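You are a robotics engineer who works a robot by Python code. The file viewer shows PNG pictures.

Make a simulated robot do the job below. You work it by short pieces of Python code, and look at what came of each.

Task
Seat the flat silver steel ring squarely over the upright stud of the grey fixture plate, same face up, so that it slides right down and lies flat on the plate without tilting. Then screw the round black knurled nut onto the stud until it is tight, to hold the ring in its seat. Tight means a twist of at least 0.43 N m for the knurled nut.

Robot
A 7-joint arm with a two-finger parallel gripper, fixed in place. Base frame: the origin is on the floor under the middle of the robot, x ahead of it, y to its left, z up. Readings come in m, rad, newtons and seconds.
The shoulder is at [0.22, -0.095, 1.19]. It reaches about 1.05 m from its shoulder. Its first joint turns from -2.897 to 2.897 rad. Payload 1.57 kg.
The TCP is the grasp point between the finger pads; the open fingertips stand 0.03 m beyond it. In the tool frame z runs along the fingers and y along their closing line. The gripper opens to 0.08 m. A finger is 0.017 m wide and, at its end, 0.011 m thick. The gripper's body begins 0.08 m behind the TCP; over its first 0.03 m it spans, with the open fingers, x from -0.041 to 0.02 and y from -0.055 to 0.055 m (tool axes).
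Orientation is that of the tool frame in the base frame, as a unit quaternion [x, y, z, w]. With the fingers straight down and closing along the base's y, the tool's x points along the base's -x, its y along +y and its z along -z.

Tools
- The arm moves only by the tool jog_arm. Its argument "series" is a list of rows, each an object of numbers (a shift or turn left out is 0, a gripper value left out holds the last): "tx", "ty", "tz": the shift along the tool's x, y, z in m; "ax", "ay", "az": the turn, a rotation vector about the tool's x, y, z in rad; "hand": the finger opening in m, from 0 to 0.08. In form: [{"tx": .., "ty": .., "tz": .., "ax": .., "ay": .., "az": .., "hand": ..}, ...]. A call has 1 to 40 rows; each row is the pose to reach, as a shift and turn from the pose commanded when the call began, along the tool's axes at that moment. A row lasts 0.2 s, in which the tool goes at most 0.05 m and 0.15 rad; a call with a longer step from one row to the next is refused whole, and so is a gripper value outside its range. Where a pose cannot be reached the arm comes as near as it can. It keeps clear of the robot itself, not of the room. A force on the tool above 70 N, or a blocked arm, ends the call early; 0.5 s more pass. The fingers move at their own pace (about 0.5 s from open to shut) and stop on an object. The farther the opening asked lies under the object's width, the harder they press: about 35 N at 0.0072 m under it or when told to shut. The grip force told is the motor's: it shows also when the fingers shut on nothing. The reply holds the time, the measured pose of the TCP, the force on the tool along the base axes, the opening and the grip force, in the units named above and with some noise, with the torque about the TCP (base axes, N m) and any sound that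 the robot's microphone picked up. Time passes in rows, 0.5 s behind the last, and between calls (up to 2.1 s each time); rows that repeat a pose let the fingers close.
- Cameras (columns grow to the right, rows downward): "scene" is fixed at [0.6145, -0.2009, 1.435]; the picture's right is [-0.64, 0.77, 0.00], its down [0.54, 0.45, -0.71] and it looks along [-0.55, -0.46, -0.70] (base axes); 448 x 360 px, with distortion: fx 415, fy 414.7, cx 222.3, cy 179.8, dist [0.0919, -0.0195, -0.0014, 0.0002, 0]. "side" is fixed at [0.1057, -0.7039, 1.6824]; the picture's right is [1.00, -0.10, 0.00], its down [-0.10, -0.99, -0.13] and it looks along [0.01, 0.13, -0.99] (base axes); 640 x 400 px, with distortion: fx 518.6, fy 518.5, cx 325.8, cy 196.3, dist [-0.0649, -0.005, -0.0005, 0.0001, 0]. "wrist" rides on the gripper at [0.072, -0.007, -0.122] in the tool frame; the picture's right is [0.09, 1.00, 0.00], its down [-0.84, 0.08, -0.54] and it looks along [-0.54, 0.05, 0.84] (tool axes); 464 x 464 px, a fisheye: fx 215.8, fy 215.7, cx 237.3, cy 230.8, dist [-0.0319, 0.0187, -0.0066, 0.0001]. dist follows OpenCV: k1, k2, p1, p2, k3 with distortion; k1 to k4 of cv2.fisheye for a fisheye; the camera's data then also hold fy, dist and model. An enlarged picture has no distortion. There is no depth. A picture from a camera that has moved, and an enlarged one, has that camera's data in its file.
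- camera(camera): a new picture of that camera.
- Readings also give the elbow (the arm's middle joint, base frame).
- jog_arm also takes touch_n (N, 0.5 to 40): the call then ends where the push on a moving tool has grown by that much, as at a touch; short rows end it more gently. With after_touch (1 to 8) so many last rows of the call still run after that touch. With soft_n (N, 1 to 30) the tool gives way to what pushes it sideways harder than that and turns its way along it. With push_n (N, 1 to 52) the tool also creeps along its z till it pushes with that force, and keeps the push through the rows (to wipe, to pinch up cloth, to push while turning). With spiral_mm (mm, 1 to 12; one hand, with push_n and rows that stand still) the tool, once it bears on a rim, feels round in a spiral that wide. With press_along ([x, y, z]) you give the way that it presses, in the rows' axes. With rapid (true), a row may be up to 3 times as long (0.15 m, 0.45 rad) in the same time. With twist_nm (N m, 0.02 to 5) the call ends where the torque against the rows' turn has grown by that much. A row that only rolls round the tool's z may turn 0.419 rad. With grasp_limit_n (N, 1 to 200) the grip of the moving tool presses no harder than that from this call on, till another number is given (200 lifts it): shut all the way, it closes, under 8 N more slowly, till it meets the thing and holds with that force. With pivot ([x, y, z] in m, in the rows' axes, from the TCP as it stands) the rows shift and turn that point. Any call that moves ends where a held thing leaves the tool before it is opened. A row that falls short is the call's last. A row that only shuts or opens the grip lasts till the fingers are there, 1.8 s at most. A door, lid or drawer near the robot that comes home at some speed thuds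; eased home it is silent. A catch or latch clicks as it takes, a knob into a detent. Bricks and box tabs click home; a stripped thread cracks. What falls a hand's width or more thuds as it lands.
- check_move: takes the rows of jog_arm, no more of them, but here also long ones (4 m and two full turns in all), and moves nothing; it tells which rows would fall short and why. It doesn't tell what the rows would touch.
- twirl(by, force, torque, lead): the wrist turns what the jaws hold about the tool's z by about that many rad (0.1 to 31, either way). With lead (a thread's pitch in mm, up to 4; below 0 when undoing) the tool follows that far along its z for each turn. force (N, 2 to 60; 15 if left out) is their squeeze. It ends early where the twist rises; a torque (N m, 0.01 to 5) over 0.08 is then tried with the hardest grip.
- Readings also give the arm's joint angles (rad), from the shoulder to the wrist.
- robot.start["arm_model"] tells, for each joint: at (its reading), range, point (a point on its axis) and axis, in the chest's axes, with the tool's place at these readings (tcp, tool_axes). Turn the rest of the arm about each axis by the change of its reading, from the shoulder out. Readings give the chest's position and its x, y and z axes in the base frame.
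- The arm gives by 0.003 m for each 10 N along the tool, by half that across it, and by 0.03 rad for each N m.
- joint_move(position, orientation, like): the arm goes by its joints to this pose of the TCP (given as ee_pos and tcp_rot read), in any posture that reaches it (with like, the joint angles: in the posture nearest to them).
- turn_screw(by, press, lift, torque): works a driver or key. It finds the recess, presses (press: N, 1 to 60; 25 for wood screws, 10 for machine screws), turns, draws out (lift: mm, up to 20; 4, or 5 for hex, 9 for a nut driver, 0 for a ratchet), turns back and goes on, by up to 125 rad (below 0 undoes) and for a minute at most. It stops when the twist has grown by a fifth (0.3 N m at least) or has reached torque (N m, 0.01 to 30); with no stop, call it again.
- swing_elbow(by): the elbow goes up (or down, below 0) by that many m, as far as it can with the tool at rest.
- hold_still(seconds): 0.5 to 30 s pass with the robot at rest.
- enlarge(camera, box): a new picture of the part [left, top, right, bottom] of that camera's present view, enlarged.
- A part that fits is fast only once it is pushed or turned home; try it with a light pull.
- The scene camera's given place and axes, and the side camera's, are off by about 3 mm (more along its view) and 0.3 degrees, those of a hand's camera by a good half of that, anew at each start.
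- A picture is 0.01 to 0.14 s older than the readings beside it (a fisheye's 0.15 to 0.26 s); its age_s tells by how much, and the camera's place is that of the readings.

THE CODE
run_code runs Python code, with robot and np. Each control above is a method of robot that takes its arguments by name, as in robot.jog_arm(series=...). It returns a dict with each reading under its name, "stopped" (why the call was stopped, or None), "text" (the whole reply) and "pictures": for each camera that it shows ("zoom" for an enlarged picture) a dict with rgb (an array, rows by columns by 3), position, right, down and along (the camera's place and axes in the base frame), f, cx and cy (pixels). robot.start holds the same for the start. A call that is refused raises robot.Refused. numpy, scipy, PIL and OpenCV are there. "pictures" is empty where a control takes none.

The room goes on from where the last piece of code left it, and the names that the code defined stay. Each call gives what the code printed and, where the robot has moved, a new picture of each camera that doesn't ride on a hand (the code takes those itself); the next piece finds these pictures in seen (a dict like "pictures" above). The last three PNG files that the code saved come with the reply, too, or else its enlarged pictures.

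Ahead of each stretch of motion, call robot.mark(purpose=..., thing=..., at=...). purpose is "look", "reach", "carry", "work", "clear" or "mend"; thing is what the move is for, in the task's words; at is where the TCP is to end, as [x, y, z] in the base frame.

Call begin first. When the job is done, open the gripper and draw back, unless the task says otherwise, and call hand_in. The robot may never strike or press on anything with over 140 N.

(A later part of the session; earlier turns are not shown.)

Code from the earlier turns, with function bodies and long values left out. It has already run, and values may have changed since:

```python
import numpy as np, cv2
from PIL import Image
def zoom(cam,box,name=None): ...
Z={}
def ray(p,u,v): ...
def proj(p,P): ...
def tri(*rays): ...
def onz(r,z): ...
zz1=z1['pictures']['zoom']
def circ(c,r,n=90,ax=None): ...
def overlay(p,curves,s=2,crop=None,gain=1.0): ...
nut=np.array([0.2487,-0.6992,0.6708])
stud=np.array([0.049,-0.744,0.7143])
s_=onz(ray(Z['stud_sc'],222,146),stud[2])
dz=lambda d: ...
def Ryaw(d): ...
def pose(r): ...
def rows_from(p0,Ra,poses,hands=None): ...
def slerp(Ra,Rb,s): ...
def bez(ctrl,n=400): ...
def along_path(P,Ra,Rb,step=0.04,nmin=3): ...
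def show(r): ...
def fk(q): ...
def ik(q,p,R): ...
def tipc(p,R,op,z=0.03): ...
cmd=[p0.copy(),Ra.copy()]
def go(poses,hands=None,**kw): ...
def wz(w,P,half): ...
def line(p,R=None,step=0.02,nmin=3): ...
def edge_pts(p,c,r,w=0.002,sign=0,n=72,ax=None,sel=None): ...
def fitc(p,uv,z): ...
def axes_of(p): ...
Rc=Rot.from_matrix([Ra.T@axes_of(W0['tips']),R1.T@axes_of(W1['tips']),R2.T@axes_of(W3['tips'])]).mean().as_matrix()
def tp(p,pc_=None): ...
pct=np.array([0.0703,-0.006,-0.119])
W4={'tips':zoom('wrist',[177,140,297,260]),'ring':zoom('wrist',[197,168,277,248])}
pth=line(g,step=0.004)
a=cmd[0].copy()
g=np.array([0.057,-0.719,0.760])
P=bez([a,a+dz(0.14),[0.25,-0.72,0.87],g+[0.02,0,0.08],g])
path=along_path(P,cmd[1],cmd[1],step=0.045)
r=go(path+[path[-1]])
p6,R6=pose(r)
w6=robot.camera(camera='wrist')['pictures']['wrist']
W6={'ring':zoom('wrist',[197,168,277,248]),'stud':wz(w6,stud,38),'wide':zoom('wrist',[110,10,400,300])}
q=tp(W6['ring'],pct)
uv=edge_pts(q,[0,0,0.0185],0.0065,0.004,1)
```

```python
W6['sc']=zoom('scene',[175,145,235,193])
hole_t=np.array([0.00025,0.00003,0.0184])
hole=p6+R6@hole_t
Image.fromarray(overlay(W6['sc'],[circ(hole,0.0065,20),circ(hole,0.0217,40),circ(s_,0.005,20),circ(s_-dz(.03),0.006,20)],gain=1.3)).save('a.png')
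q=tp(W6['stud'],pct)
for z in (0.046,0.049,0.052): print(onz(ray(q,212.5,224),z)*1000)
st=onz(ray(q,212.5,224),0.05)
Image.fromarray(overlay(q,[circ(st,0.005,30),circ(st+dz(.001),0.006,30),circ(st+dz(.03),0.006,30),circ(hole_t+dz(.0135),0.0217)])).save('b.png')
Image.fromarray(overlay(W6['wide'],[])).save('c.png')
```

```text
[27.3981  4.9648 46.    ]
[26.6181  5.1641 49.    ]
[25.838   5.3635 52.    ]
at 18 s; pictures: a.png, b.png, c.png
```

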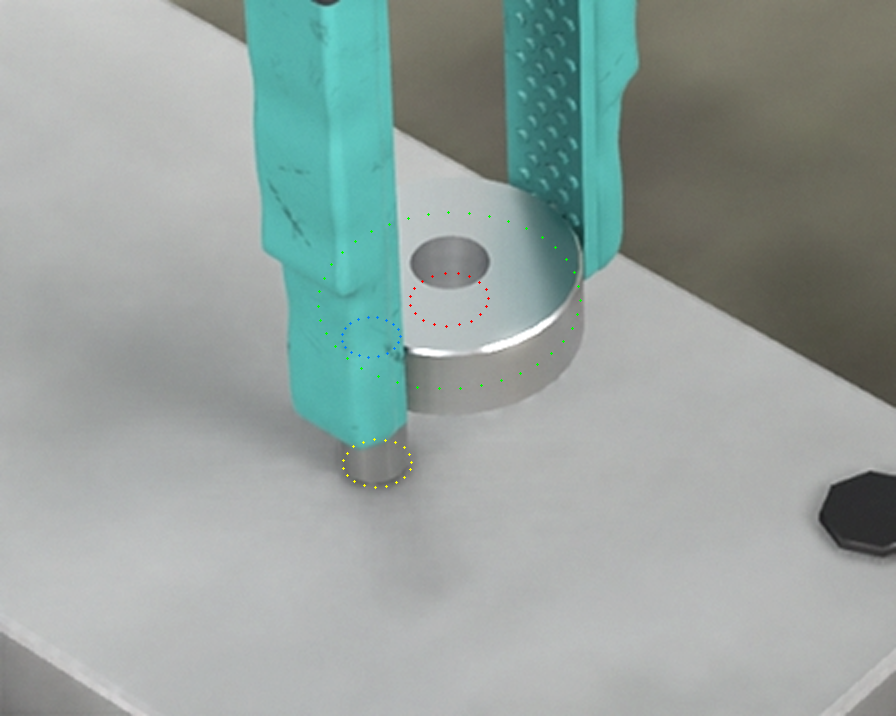

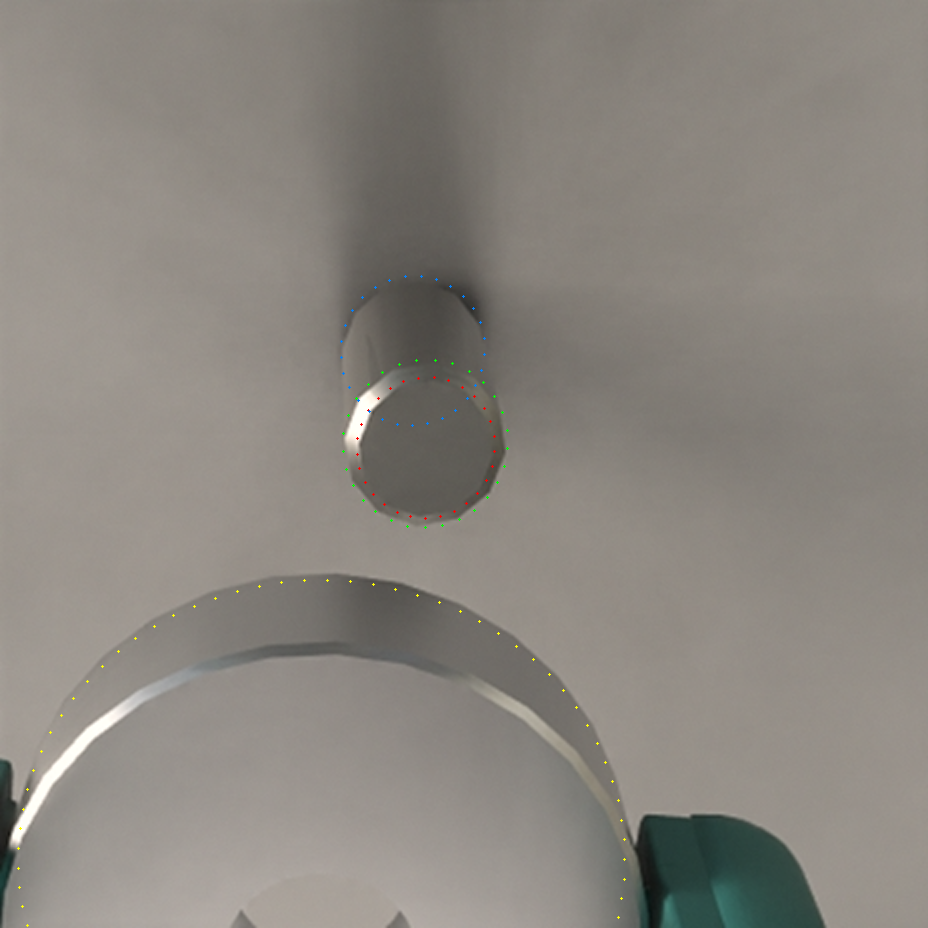

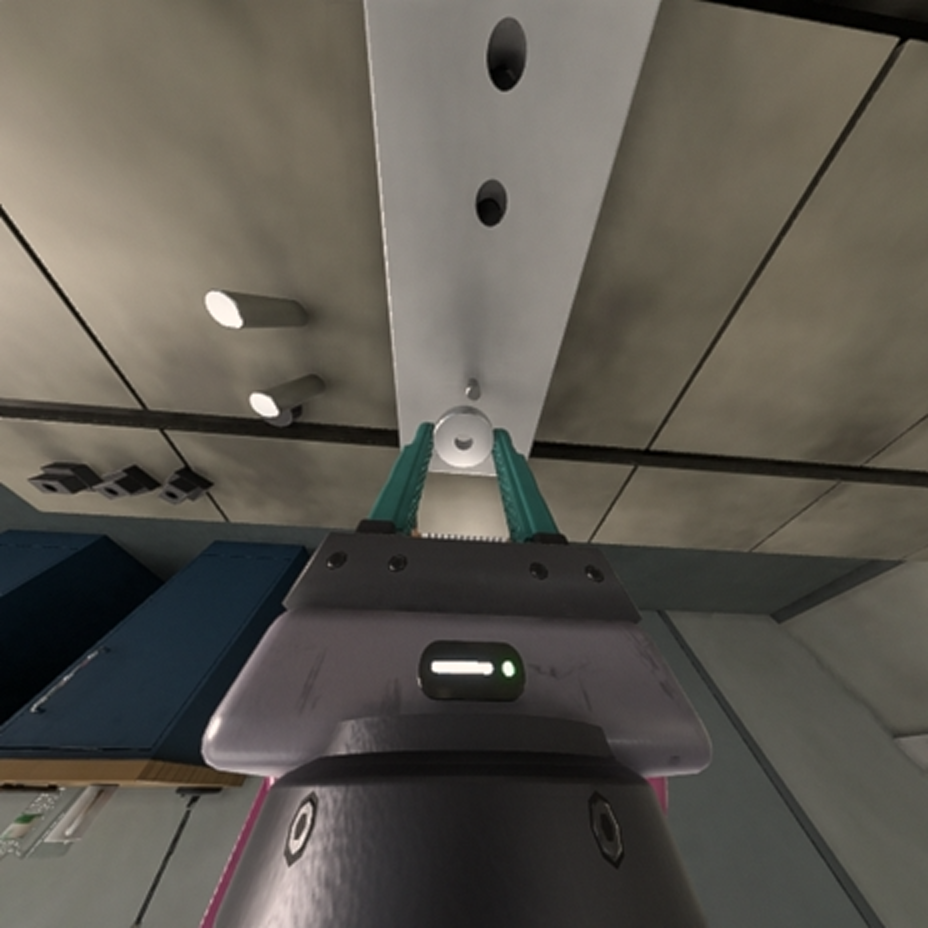

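```python
def wp(p,P,R):
    q=dict(p);q['position']=P+R@pct;q['right'],q['down'],q['along']=(R@Rc).T;return q
o,d=ray(W6['sc'],224.8,130.8)
sh=(hole-o)-d*((hole-o)@d);print('scene shift',sh)
o2,d2=ray(Z['stud_sc'],222,146)
ST,e=tri((o2+sh,d2),ray(wp(W6['stud'],p6,R6),213,224));print(ST,e,R6.T@(ST-p6)*1000)
for nm,a_,b_ in [('pin1',(147.5,193),(264/2,404/2)),('pin2',(94,157),(224/2,310/2)),('hole1',(178,54),(491.5/2,203.5/2))]:
    o2,d2=ray(zz1,*a_);print(nm,tri((o2+sh,d2),ray(wp(W6['wide'],p6,R6),*b_)))
print(axes_of(W6['stud'])-R6@Rc)
bot=p6+R6@(hole_t+dz(0.0135));print('move',(ST-bot)*1000)
```

```text
scene shift [ 0.0033  0.0025 -0.0046]
[ 0.0501 -0.7445  0.7063] [np.float64(0.00011357042792656313), np.float64(0.00011357042792654848)] [25.2996  5.6513 53.8281]
pin1 (array([ 0.2103, -0.7247,  0.7147]), [np.float64(0.0001247797729980741), np.float64(0.00012477977299794795)])
pin2 (array([ 0.2105, -0.7845,  0.7152]), [np.float64(0.0007459819685176551), np.float64(0.0007459819685177766)])
hole1 (array([ 0.0503, -0.8543,  0.677 ]), [np.float64(0.0005841281279420896), np.float64(0.0005841281279418966)])
[[-0.      0.002  -0.0013]
 [ 0.001   0.0023 -0.0033]
 [ 0.0025 -0.0033 -0.0022]]
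move [ -5.6919 -24.9092 -22.0694]
at 18 s; pictures: none, as the robot has not moved
```

```python
a=cmd[0].copy();g=a+np.array([-0.0057,-0.0249,-0.018])
P=bez([a,g+dz(0.012),g])
path=along_path(P,cmd[1],cmd[1],step=0.012)
r=go(path+[path[-1]])
p7,R7=pose(r)
W7={'ring':zoom('wrist',[197,168,277,248]),'sc':zoom('scene',[175,145,235,193]),'wide':zoom('wrist',[110,10,400,300])}
q=tp(W7['ring'],pct)
Image.fromarray(overlay(q,[circ(hole_t,0.0065,30),circ(hole_t+dz(.0175),0.005,30),circ(hole_t+dz(.0185),0.0059,30)])).save('a.png')
def scs(p):
    q=dict(p);q['position']=p['position']+sh;return q
Image.fromarray(overlay(scs(W7['sc']),[circ(ST+dz(0.0175),0.0065,20),circ(ST-dz(.03),0.006,20)],gain=1.3)).save('b.png')
```

```text
t: 19.3
ee_pos: [0.0509, -0.7462, 0.7444]
tcp_rot: [-0.706, 0.708, 0.001, 0.001]
wrist_force: [0.0, 0.7, -1.2]
torque: [-0.02, 0.01, -0.01]
opening: 0.0432
grasp_force: 34.5
joint angles: [1.318, 1.552, -0.956, 1.29, 1.04, 1.161, 1.862]
elbow: [0.297, -0.5255, 1.1753]
joints allow a turn about the tool's z of: [1.222, -6.109]
chest position: [0.2207, -0.0029, 1.19]
chest axes: [[1.0, 0.0, -0.0006], [0.0, 1.0, 0.0022], [0.0006, -0.0022, 1.0]]
err mm [-0.4 -2.3  2.4] rot [ 0.0028  0.     -0.0028]
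at 19 s; pictures: scene, side, a.png, b.png
```

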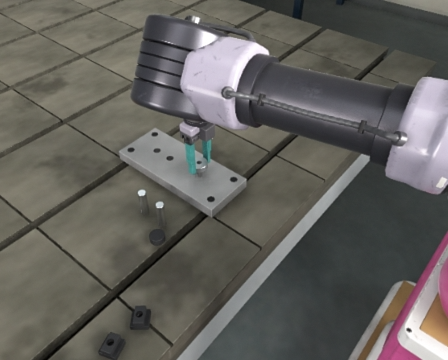

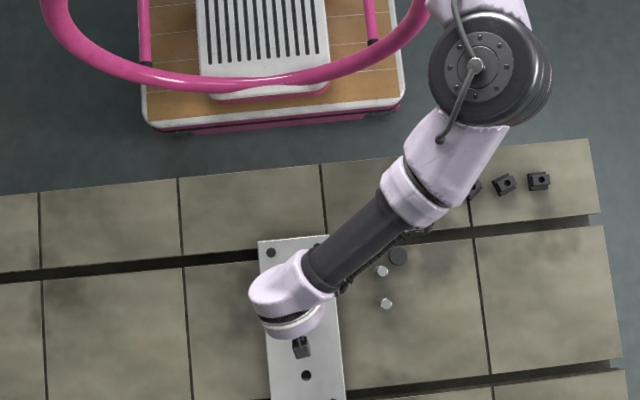

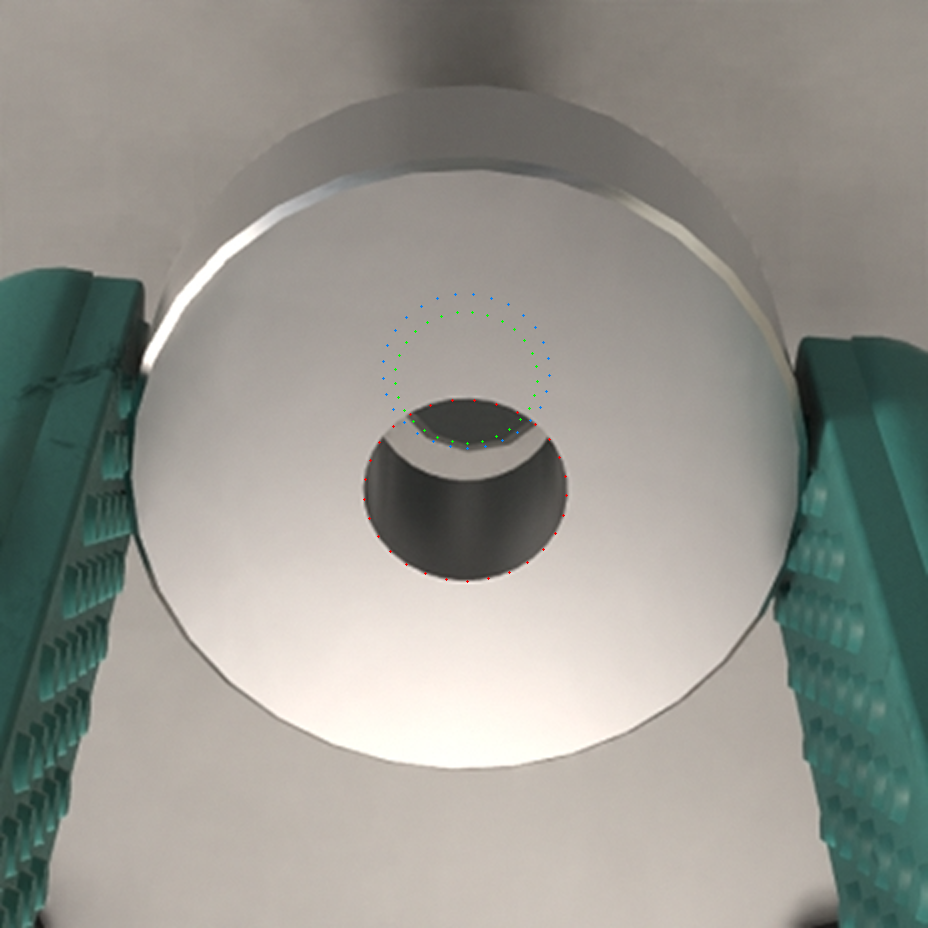

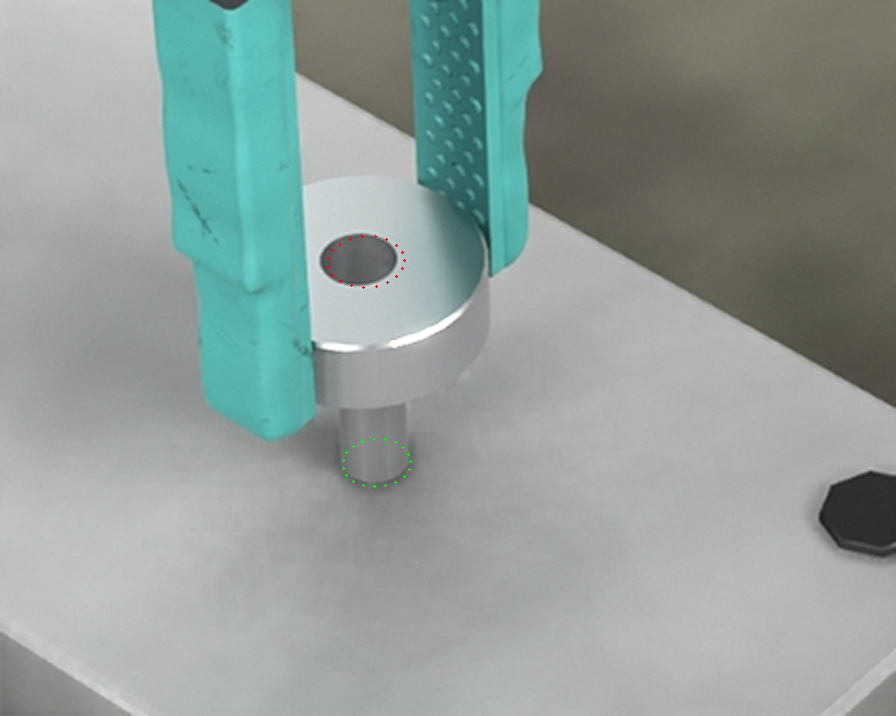

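```python
a=cmd[0].copy();b=a+np.array([-0.0005,0.0006,0])
zs=[0.001,0.003,0.005,0.007,0.010,0.014,0.018,0.022,0.026,0.029,0.031,0.033,0.0345,0.036,0.037]
robot.mark(purpose='carry',thing='flat silver steel ring',at=(b-dz(0.034)).tolist())
r=go([(b-dz(z),cmd[1]) for z in zs],touch_n=6)
print(r['stopped'])
W8={'ring':zoom('wrist',[197,168,277,248]),'sc':zoom('scene',[175,145,235,193])}
Image.fromarray(overlay(W8['ring'],[])).save('a.png')
Image.fromarray(overlay(scs(W8['sc']),[circ(ST-dz(0.0165),0.0217,40),circ(ST-dz(.03),0.0217,40)],gain=1.3)).save('b.png')
```

```text
t: 22.7
ee_pos: [0.0497, -0.7445, 0.7101]
tcp_rot: [-0.706, 0.708, 0.002, 0.002]
wrist_force: [1.5, 0.0, -1.1]
torque: [0.04, -0.02, -0.01]
opening: 0.0432
grasp_force: 34.6
joint angles: [1.339, 1.606, -0.939, 1.237, 1.068, 1.131, 1.883]
elbow: [0.2863, -0.5247, 1.1513]
joints allow a turn about the tool's z of: [1.222, -6.109]
chest position: [0.2207, -0.0028, 1.19]
chest axes: [[1.0, 0.0, -0.0006], [0.0, 1.0, 0.0022], [0.0006, -0.0022, 1.0]]
stopped in row 14: the force on the tool changed by as much as was asked; the commanded pose now lies on the row's line, as far along as the tool got
err mm [-1.1 -1.2  5.1] rot [ 0.0057  0.     -0.0028]
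stopped in row 14: the force on the tool changed by as much as was asked; the commanded pose now lies on the row's line, as far along as the tool got
at 23 s; pictures: scene, side, a.png, b.png
```

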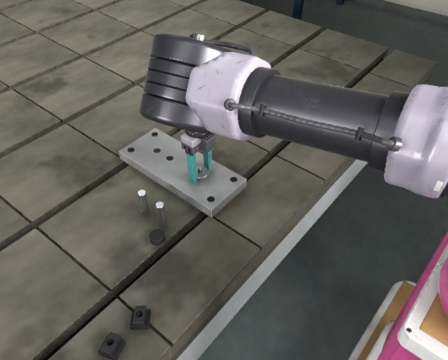

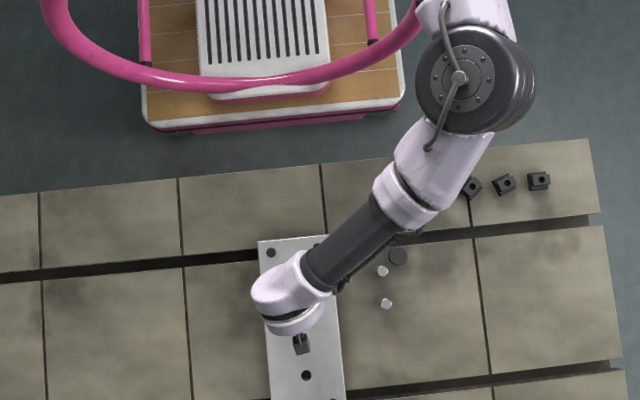

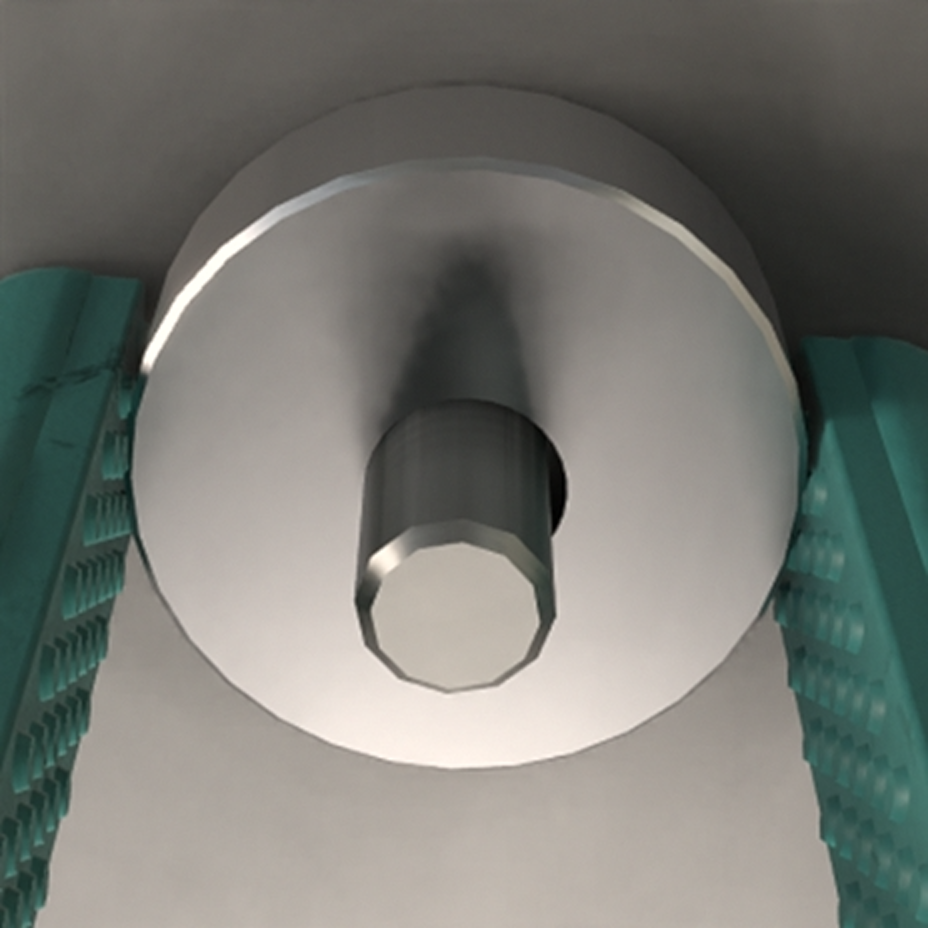

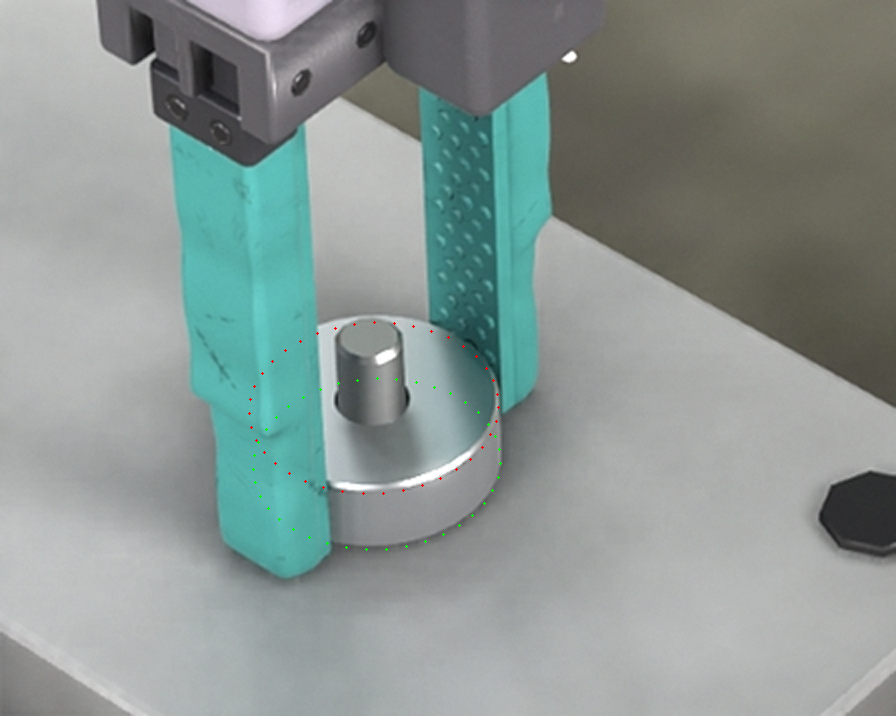

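```python
cmd[0]=np.array([b[0],b[1],0.7080])
a=cmd[0].copy();up=a+dz(0.04)
robot.mark(purpose='clear',thing='flat silver steel ring',at=up.tolist())
pth=[(a,cmd[1])]+line(up,step=0.025)
r=go(pth,[0.058]+[None]*(len(pth)-1))
W9={'ring':zoom('wrist',[197,150,277,230]),'sc':zoom('scene',[175,145,235,193]),'nut_si':zoom('side',[358,232,438,282]),'nut_sc':zoom('scene',[127,212,187,260])}
p9,R9=pose(r);c9=cmd[0].copy()
Image.fromarray(overlay(W9['ring'],[])).save('a.png')
Image.fromarray(overlay(scs(W9['sc']),[circ(ST-dz(0.016),0.0217,40),circ(ST-dz(.0295),0.0217,40)],gain=1.3)).save('b.png')
Image.fromarray(overlay(W9['nut_si'],[circ(nut,0.018)],s=1)).save('c.png')
g=np.array([0.251,-0.699,0.712])
P=bez([up,up+dz(0.06),[0.15,-0.72,0.82],g+[0.01,0.003,0.14],g+[0.003,0.001,0.09],g])
pathN=along_path(P,cmd[1],Ryaw(195),step=0.04)
for p,R in pathN: print(p,np.round(np.degrees(np.arctan2(-R[1,0],-R[0,0]))%360))
print(robot.check_move(series=rows_from(cmd[0],cmd[1],pathN+[(g-dz(0.035),Ryaw(195))]))['text'])
```

```text
t: 24.4
ee_pos: [0.0491, -0.745, 0.7487]
tcp_rot: [-0.706, 0.708, 0.002, 0.002]
wrist_force: [1.3, 0.6, -0.2]
torque: [0.0, 0.02, -0.03]
opening: 0.0582
grasp_force: 0.0
joint angles: [1.319, 1.539, -0.951, 1.295, 1.026, 1.161, 1.864]
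elbow: [0.2951, -0.5242, 1.1817]
joints allow a turn about the tool's z of: [1.222, -6.109]
chest position: [0.2207, -0.0028, 1.19]
chest axes: [[1.0, 0.0, -0.0006], [0.0, 1.0, 0.0022], [0.0006, -0.0022, 1.0]]
err mm [-1.7 -1.7  0.7] rot [ 0.0057  0.     -0.0028]
[ 0.0508 -0.7433  0.7495] 90.0
[ 0.0512 -0.7432  0.7539] 92.0
[ 0.0529 -0.7428  0.761 ] 94.0
[ 0.0572 -0.7418  0.77  ] 98.0
[ 0.065  -0.74    0.7796] 102.0
[ 0.0764 -0.7374  0.7887] 107.0
[ 0.0908 -0.7341  0.797 ] 112.0
[ 0.1075 -0.7303  0.8042] 118.0
[ 0.1261 -0.7261  0.8103] 125.0
[ 0.146  -0.7216  0.8152] 132.0
[ 0.1669 -0.7169  0.8185] 139.0
[ 0.1881 -0.7122  0.8197] 146.0
[ 0.2091 -0.7076  0.8177] 153.0
[ 0.2282 -0.7034  0.8105] 160.0
[ 0.2421 -0.7005  0.7966] 167.0
[ 0.2489 -0.6991  0.7794] 173.0
[ 0.2513 -0.6987  0.7627] 178.0
[ 0.2519 -0.6987  0.7478] 183.0
[ 0.2517 -0.6987  0.7352] 187.0
[ 0.2515 -0.6988  0.7252] 191.0
[ 0.2512 -0.6989  0.7179] 193.0
[ 0.2511 -0.699   0.7135] 195.0
[ 0.251 -0.699  0.712] 195.0
every row is in reach
at 24 s; pictures: scene, side, a.png, b.png, c.png
```

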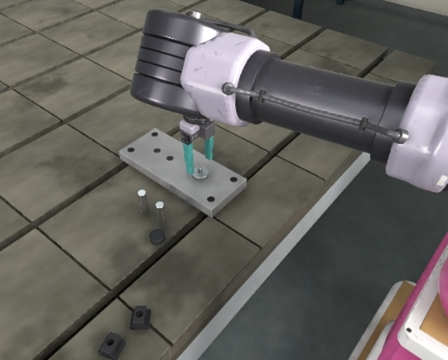

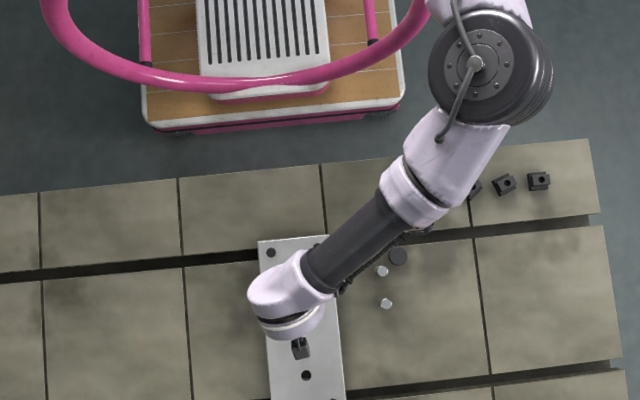

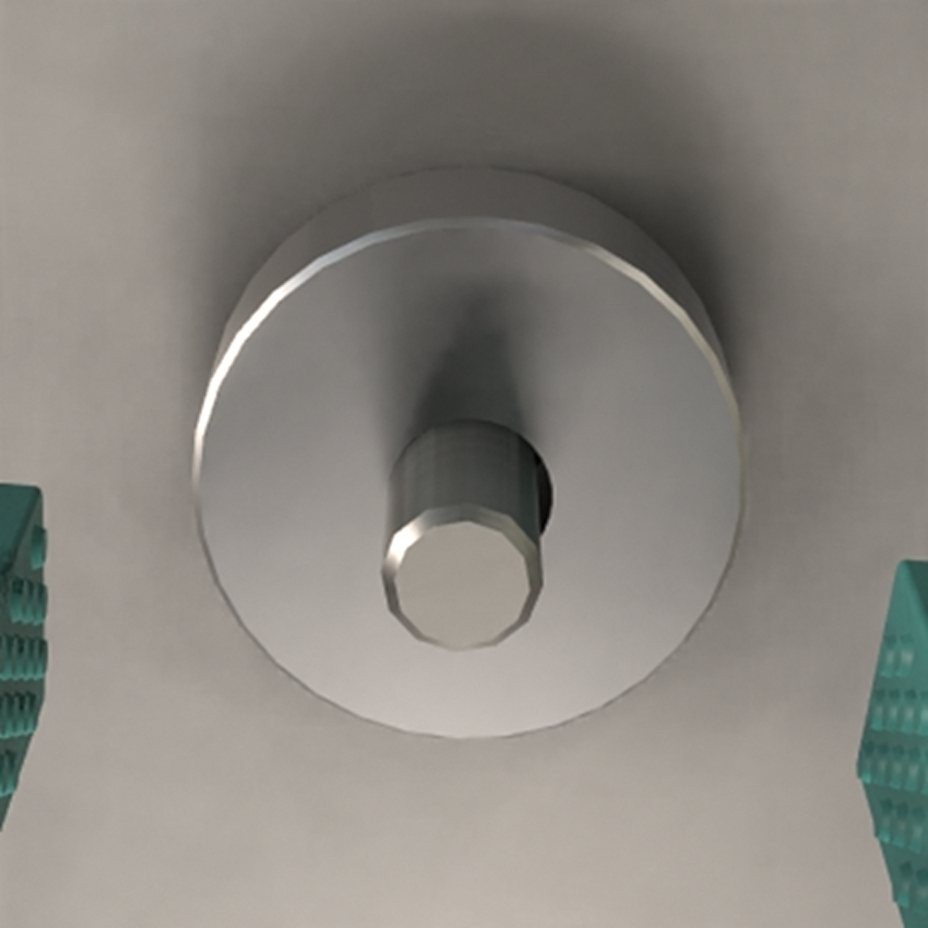

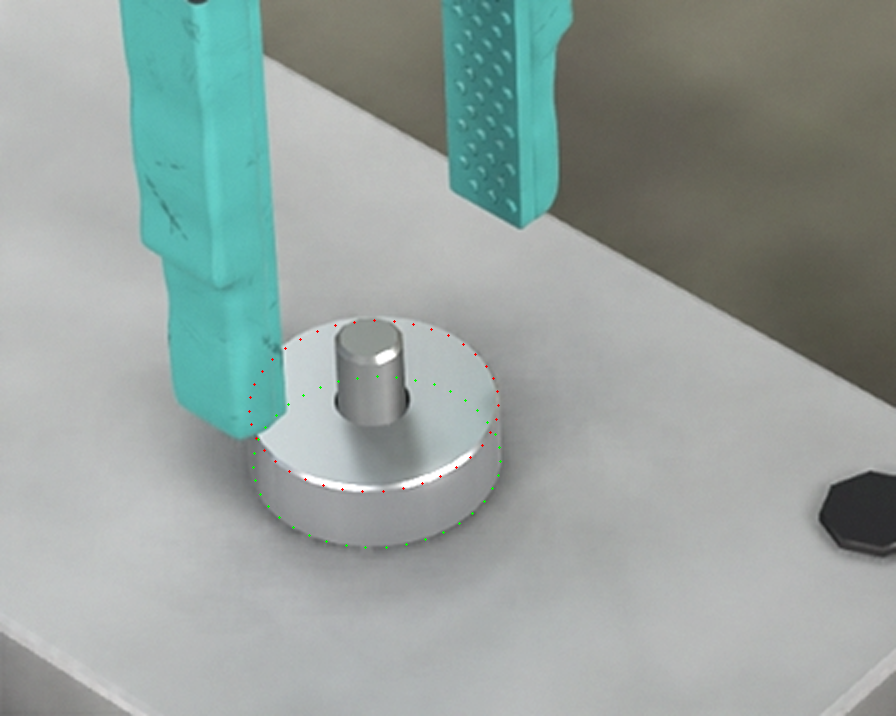

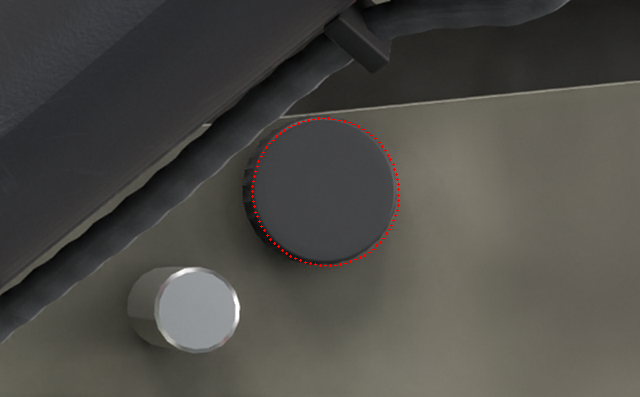

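```python
robot.mark(purpose='reach',thing='round black knurled nut',at=[0.251,-0.699,0.681])
r=go(pathN+[pathN[-1]])
p10,R10=pose(r)
W10={'nut':zoom('wrist',[197,150,277,230]),'full':robot.camera(camera='wrist')['pictures']['wrist']}
q=tp(W10['nut'],pct)
Image.fromarray(overlay(q,[circ([0,0,0.048],0.018),circ([0,0,0.065],0.018)],gain=1.5)).save('a.png')
Image.fromarray(overlay(W10['full'],[])).save('b.png')
```

```text
t: 29.3
ee_pos: [0.2484, -0.7, 0.7123]
tcp_rot: [0.992, 0.13, -0.001, -0.001]
wrist_force: [-0.6, 0.8, -0.2]
torque: [0.01, -0.01, 0.03]
opening: 0.0582
grasp_force: 0.1
joint angles: [1.164, 1.354, -0.527, 1.51, 0.897, 0.691, 0.419]
elbow: [0.3716, -0.5015, 1.248]
joints allow a turn about the tool's z of: [2.793, -4.887]
chest position: [0.2208, -0.0027, 1.19]
chest axes: [[1.0, 0.0, -0.0007], [0.0, 1.0, 0.0021], [0.0007, -0.0021, 1.0]]
err mm [-2.6 -1.   0.3] rot [ 0.0017  0.0022 -0.0012]
at 29 s; pictures: scene, side, a.png, b.png
```

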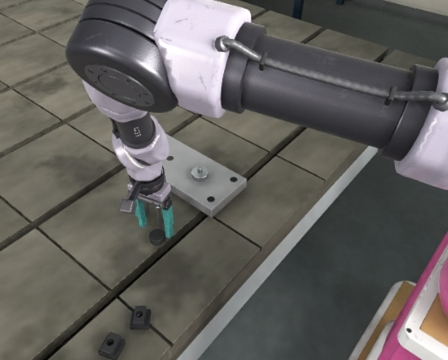

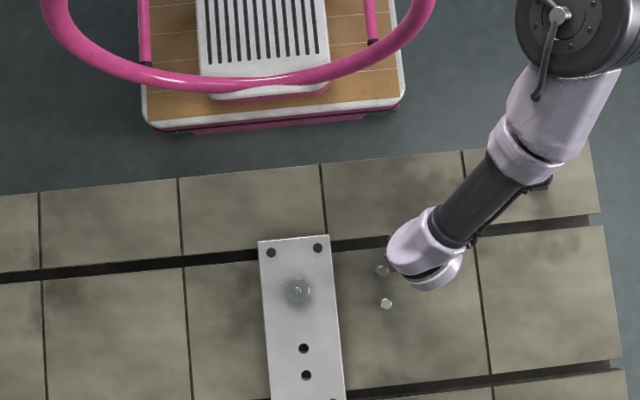

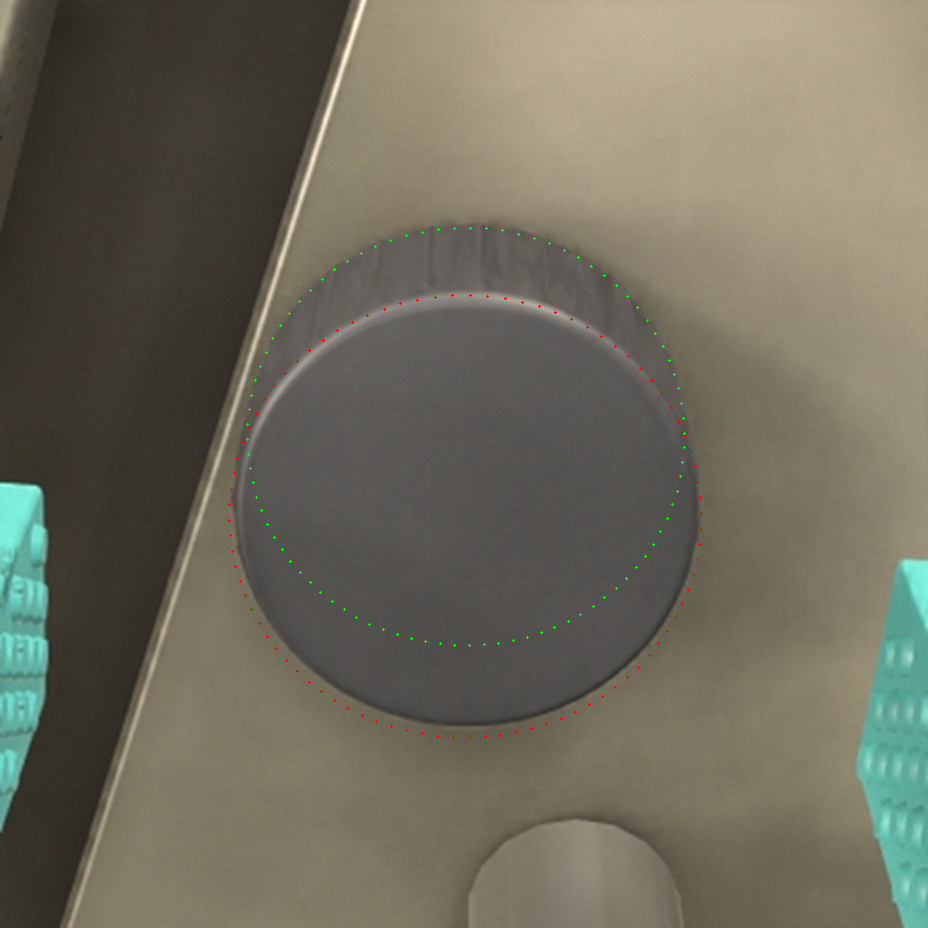

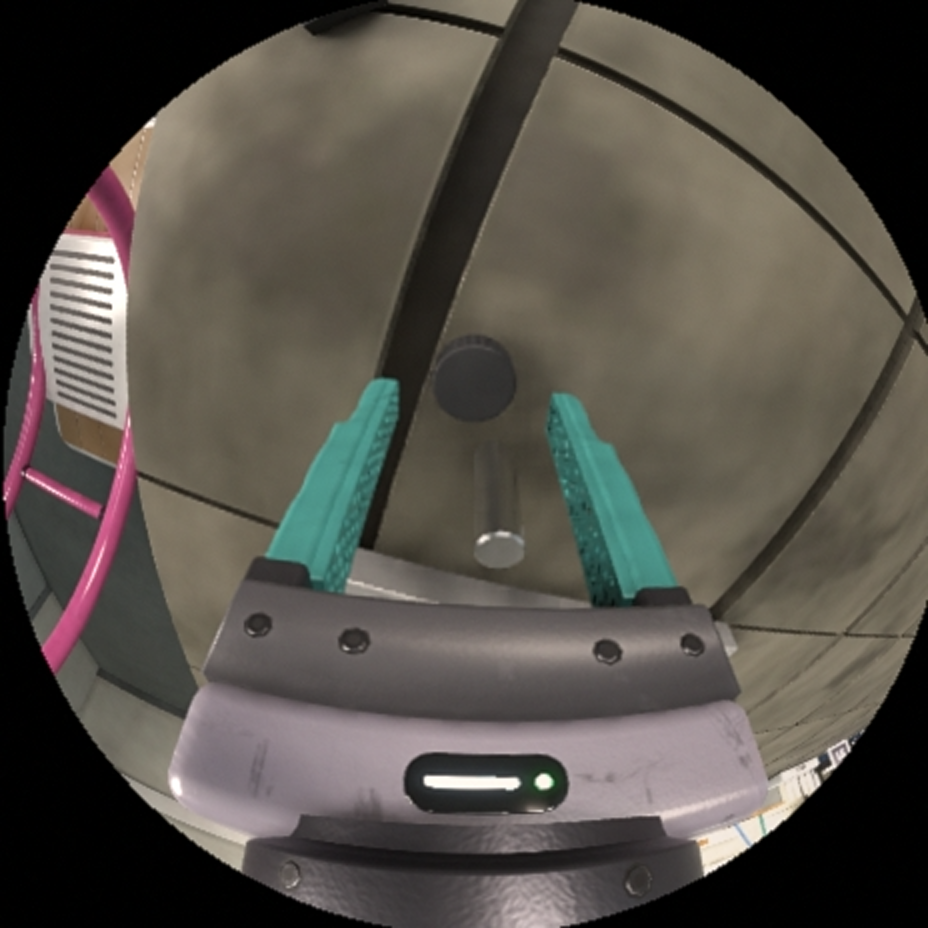

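```python
g=cmd[0]+cmd[1]@np.array([0.0005,0,0.031])
pth=line(g,step=0.014)
r=go(pth,[None]*(len(pth)-1)+[0.048])
W11={'nut':zoom('wrist',[197,168,277,248]),'sc':zoom('scene',[127,207,187,255])}
q=tp(W11['nut'],pct)
Image.fromarray(overlay(q,[circ([0,0,0.017],0.0177),circ([0,0,0.034],0.0177)],gain=1.5)).save('a.png')
Image.fromarray(overlay(W11['sc'],[],gain=1.5)).save('b.png')
```

```text
t: 30.7
ee_pos: [0.2512, -0.6982, 0.6826]
tcp_rot: [0.991, 0.13, 0.001, -0.002]
wrist_force: [-0.2, 0.3, 0.6]
torque: [-0.02, 0.0, -0.02]
opening: 0.048
grasp_force: 0.1
joint angles: [1.175, 1.414, -0.511, 1.459, 0.916, 0.674, 0.431]
elbow: [0.3717, -0.5042, 1.2211]
joints allow a turn about the tool's z of: [2.793, -4.887]
chest position: [0.2209, -0.0027, 1.19]
chest axes: [[1.0, 0.0, -0.0007], [0.0, 1.0, 0.0021], [0.0007, -0.0021, 1.0]]
err mm [-0.283   0.6706  1.6   ] rot [ 0.0042 -0.0015 -0.0009]
at 31 s; pictures: scene, side, a.png, b.png
```

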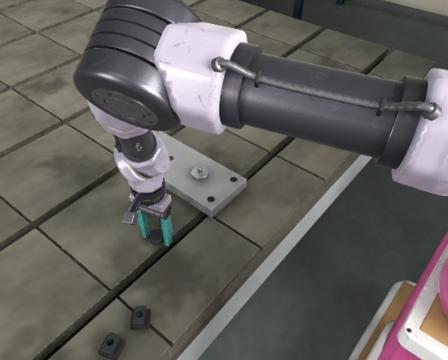

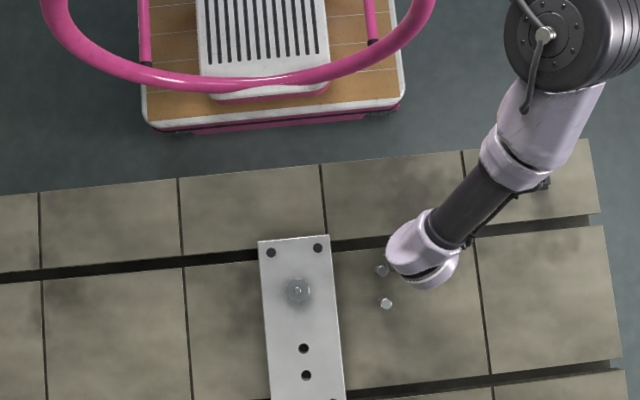

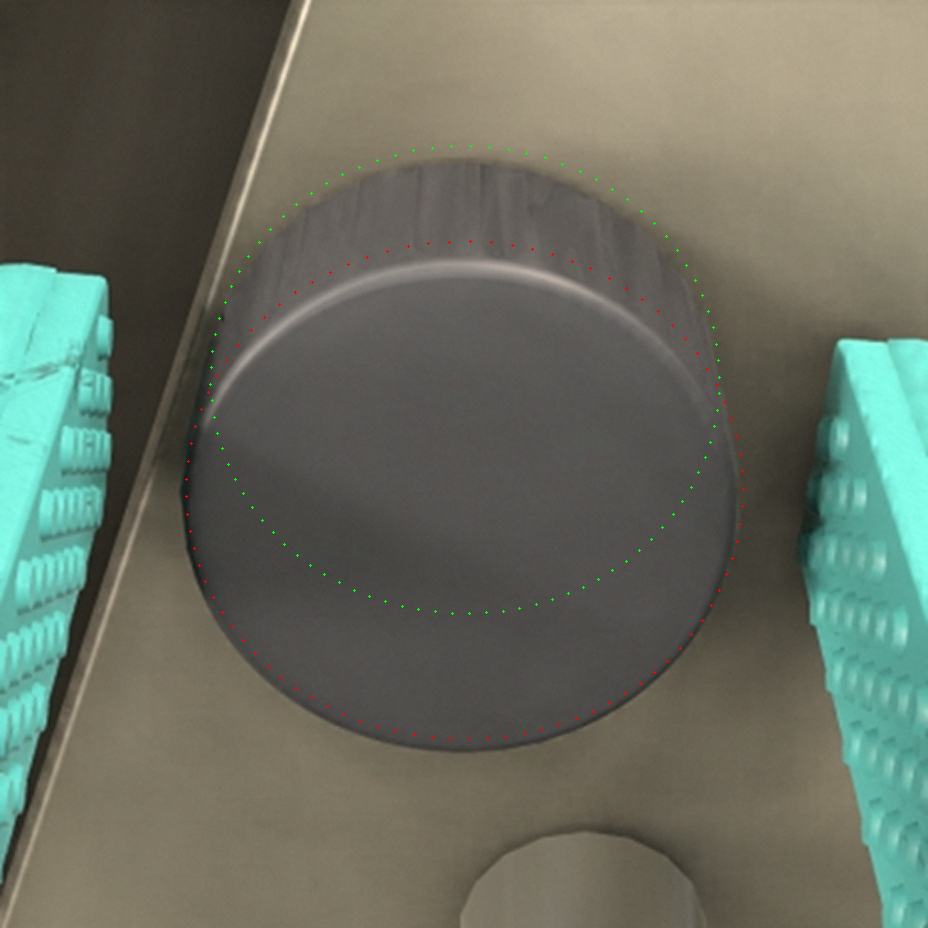

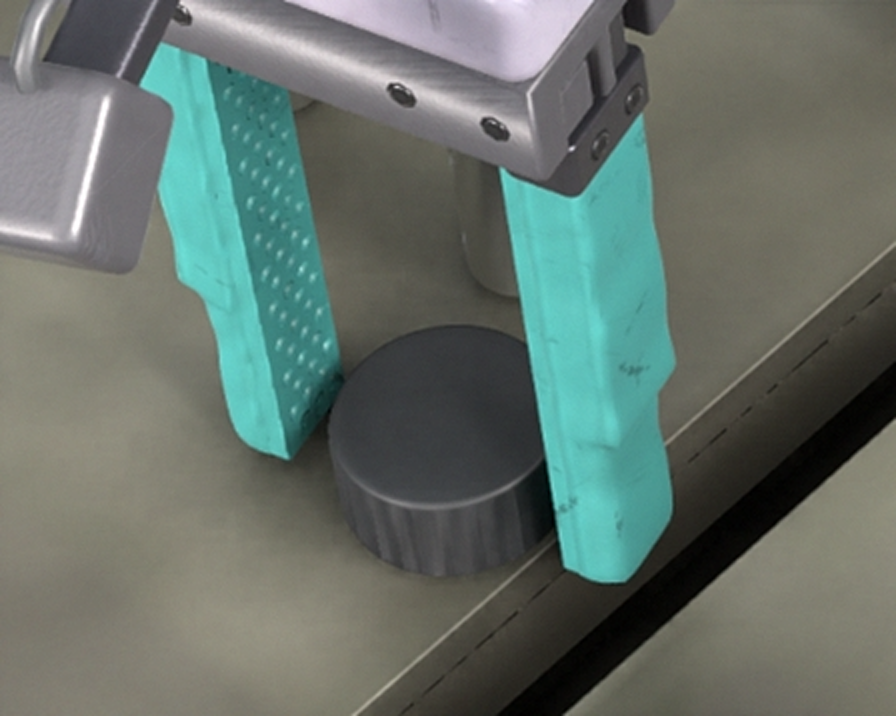

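```python
g=cmd[0]+cmd[1]@np.array([-0.0007,-0.0003,0])
r=go([(g,cmd[1]),(g,cmd[1])],[None,0.0])
W12={'nut':zoom('wrist',[197,168,277,248]),'sc':zoom('scene',[127,207,187,255])}
q=tp(W12['nut'],pct)
Image.fromarray(overlay(q,[circ([0,0,0.017],0.0177),circ([0,0,0.034],0.0177)],gain=1.5)).save('a.png')
a=cmd[0].copy();YN=225
RN=Ryaw(YN);SC=np.array([0.0513,-0.7437,0])
g=SC+dz(0.757)-RN@np.array([0.022,0,0])
P=bez([a,a+[0.002,0.001,0.12],a+[0.01,0.003,0.17],[0.13,-0.73,0.83],g+dz(0.06),g])
pathS=along_path(P,cmd[1],RN,step=0.035)
for p,R in pathS: print(p,np.round(np.degrees(np.arctan2(-R[1,0],-R[0,0]))%360))
print(robot.check_move(series=rows_from(cmd[0],cmd[1],pathS))['text'])
```

```text
t: 32.0
ee_pos: [0.2508, -0.6983, 0.6822]
tcp_rot: [0.991, 0.13, 0.002, -0.001]
wrist_force: [-0.5, 0.1, 0.7]
torque: [0.02, 0.02, 0.0]
opening: 0.035
grasp_force: 35.6
joint angles: [1.176, 1.414, -0.51, 1.459, 0.92, 0.67, 0.428]
elbow: [0.3695, -0.5016, 1.2225]
joints allow a turn about the tool's z of: [2.793, -4.887]
chest position: [0.2209, -0.0027, 1.19]
chest axes: [[1.0, 0.0, -0.0007], [0.0, 1.0, 0.0021], [0.0007, -0.0021, 1.0]]
err mm [0.0708 0.462  1.2   ] rot [ 0.0025 -0.0037 -0.0009]
[ 0.2508 -0.6987  0.6841] 195.0
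[ 0.251  -0.6987  0.6932] 196.0
[ 0.2512 -0.6985  0.7081] 197.0
[ 0.2512 -0.6985  0.7283] 199.0
[ 0.2498 -0.6988  0.7529] 201.0
[ 0.2437 -0.7003  0.7805] 203.0
[ 0.2265 -0.7049  0.8057] 206.0
[ 0.1981 -0.7127  0.8196] 209.0
[ 0.1662 -0.7215  0.8235] 211.0
[ 0.1347 -0.7304  0.8215] 214.0
[ 0.1052 -0.7388  0.8157] 217.0
[ 0.0793 -0.7463  0.807 ] 219.0
[ 0.0583 -0.7525  0.7956] 221.0
[ 0.0441 -0.7567  0.7822] 223.0
[ 0.0374 -0.7587  0.7691] 224.0
[ 0.0358 -0.7592  0.7601] 225.0
[ 0.0357 -0.7593  0.757 ] 225.0
every row is in reach
at 32 s; pictures: scene, side, a.png
```

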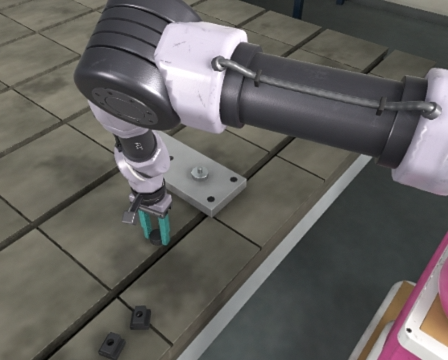

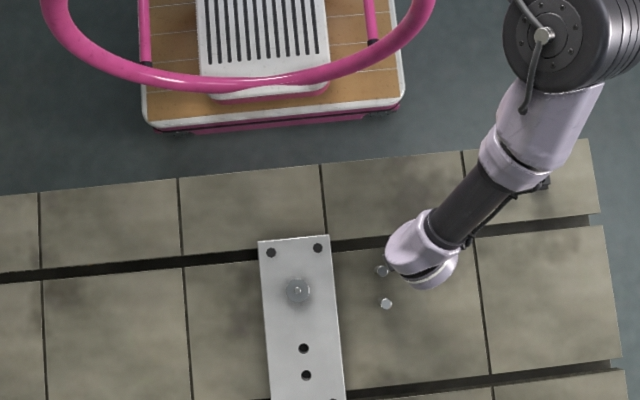

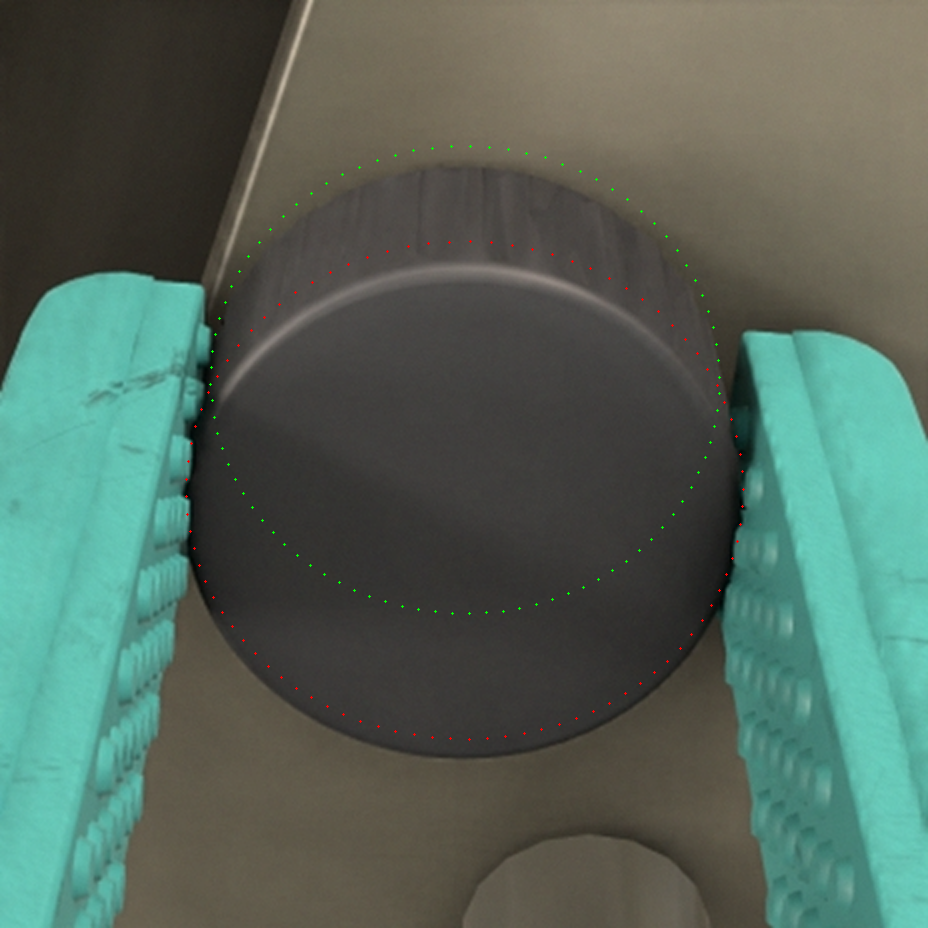

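```python
YN=220;RN=Ryaw(YN)
g=SC+dz(0.745)
P=bez([a,a+[0.002,0.001,0.12],a+[0.01,0.003,0.16],[0.13,-0.73,0.82],g+dz(0.06),g])
pathS=along_path(P,cmd[1],RN,step=0.035)
print(robot.check_move(series=rows_from(cmd[0],cmd[1],pathS))['text'])
robot.mark(purpose='carry',thing='round black knurled nut',at=(SC+dz(0.735)).tolist())
r=go(pathS+[pathS[-1]])
p13,R13=pose(r)
W13={'nut':zoom('wrist',[197,160,277,240]),'sc':zoom('scene',[175,145,235,193]),'wide':zoom('wrist',[137,70,337,270])}
q=tp(W13['nut'],pct)
Image.fromarray(overlay(q,[circ([-0.0006,0,0.0155],0.0176),circ([-0.0006,0,0.0325],0.0176),circ([0,0,0.056],0.0217),circ([0,0,0.0695],0.0217)],gain=1.3)).save('a.png')
Image.fromarray(overlay(scs(W13['sc']),[circ(ST+dz(0.007),0.0176,40),circ(ST+dz(.024),0.0176,40)],gain=1.3)).save('b.png')
Image.fromarray(overlay(W13['wide'],[])).save('c.png')
```

```text
every row is in reach
t: 35.5
ee_pos: [0.048, -0.7458, 0.7466]
tcp_rot: [0.941, 0.339, 0.0, 0.003]
wrist_force: [-0.5, 0.7, -0.7]
torque: [0.01, -0.02, -0.02]
opening: 0.035
grasp_force: 34.9
joint angles: [1.546, 1.347, -0.489, 1.295, 0.593, 0.803, -0.094]
elbow: [0.2097, -0.5246, 1.2515]
joints allow a turn about the tool's z of: [3.491, -3.84]
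chest position: [0.2206, -0.0029, 1.19]
chest axes: [[1.0, -0.0001, -0.0005], [0.0001, 1.0, 0.0023], [0.0005, -0.0023, 1.0]]
err mm [-3.3 -2.1  1.6] rot [-0.0056 -0.0021 -0.0066]
at 36 s; pictures: scene, side, a.png, b.png, c.png
```

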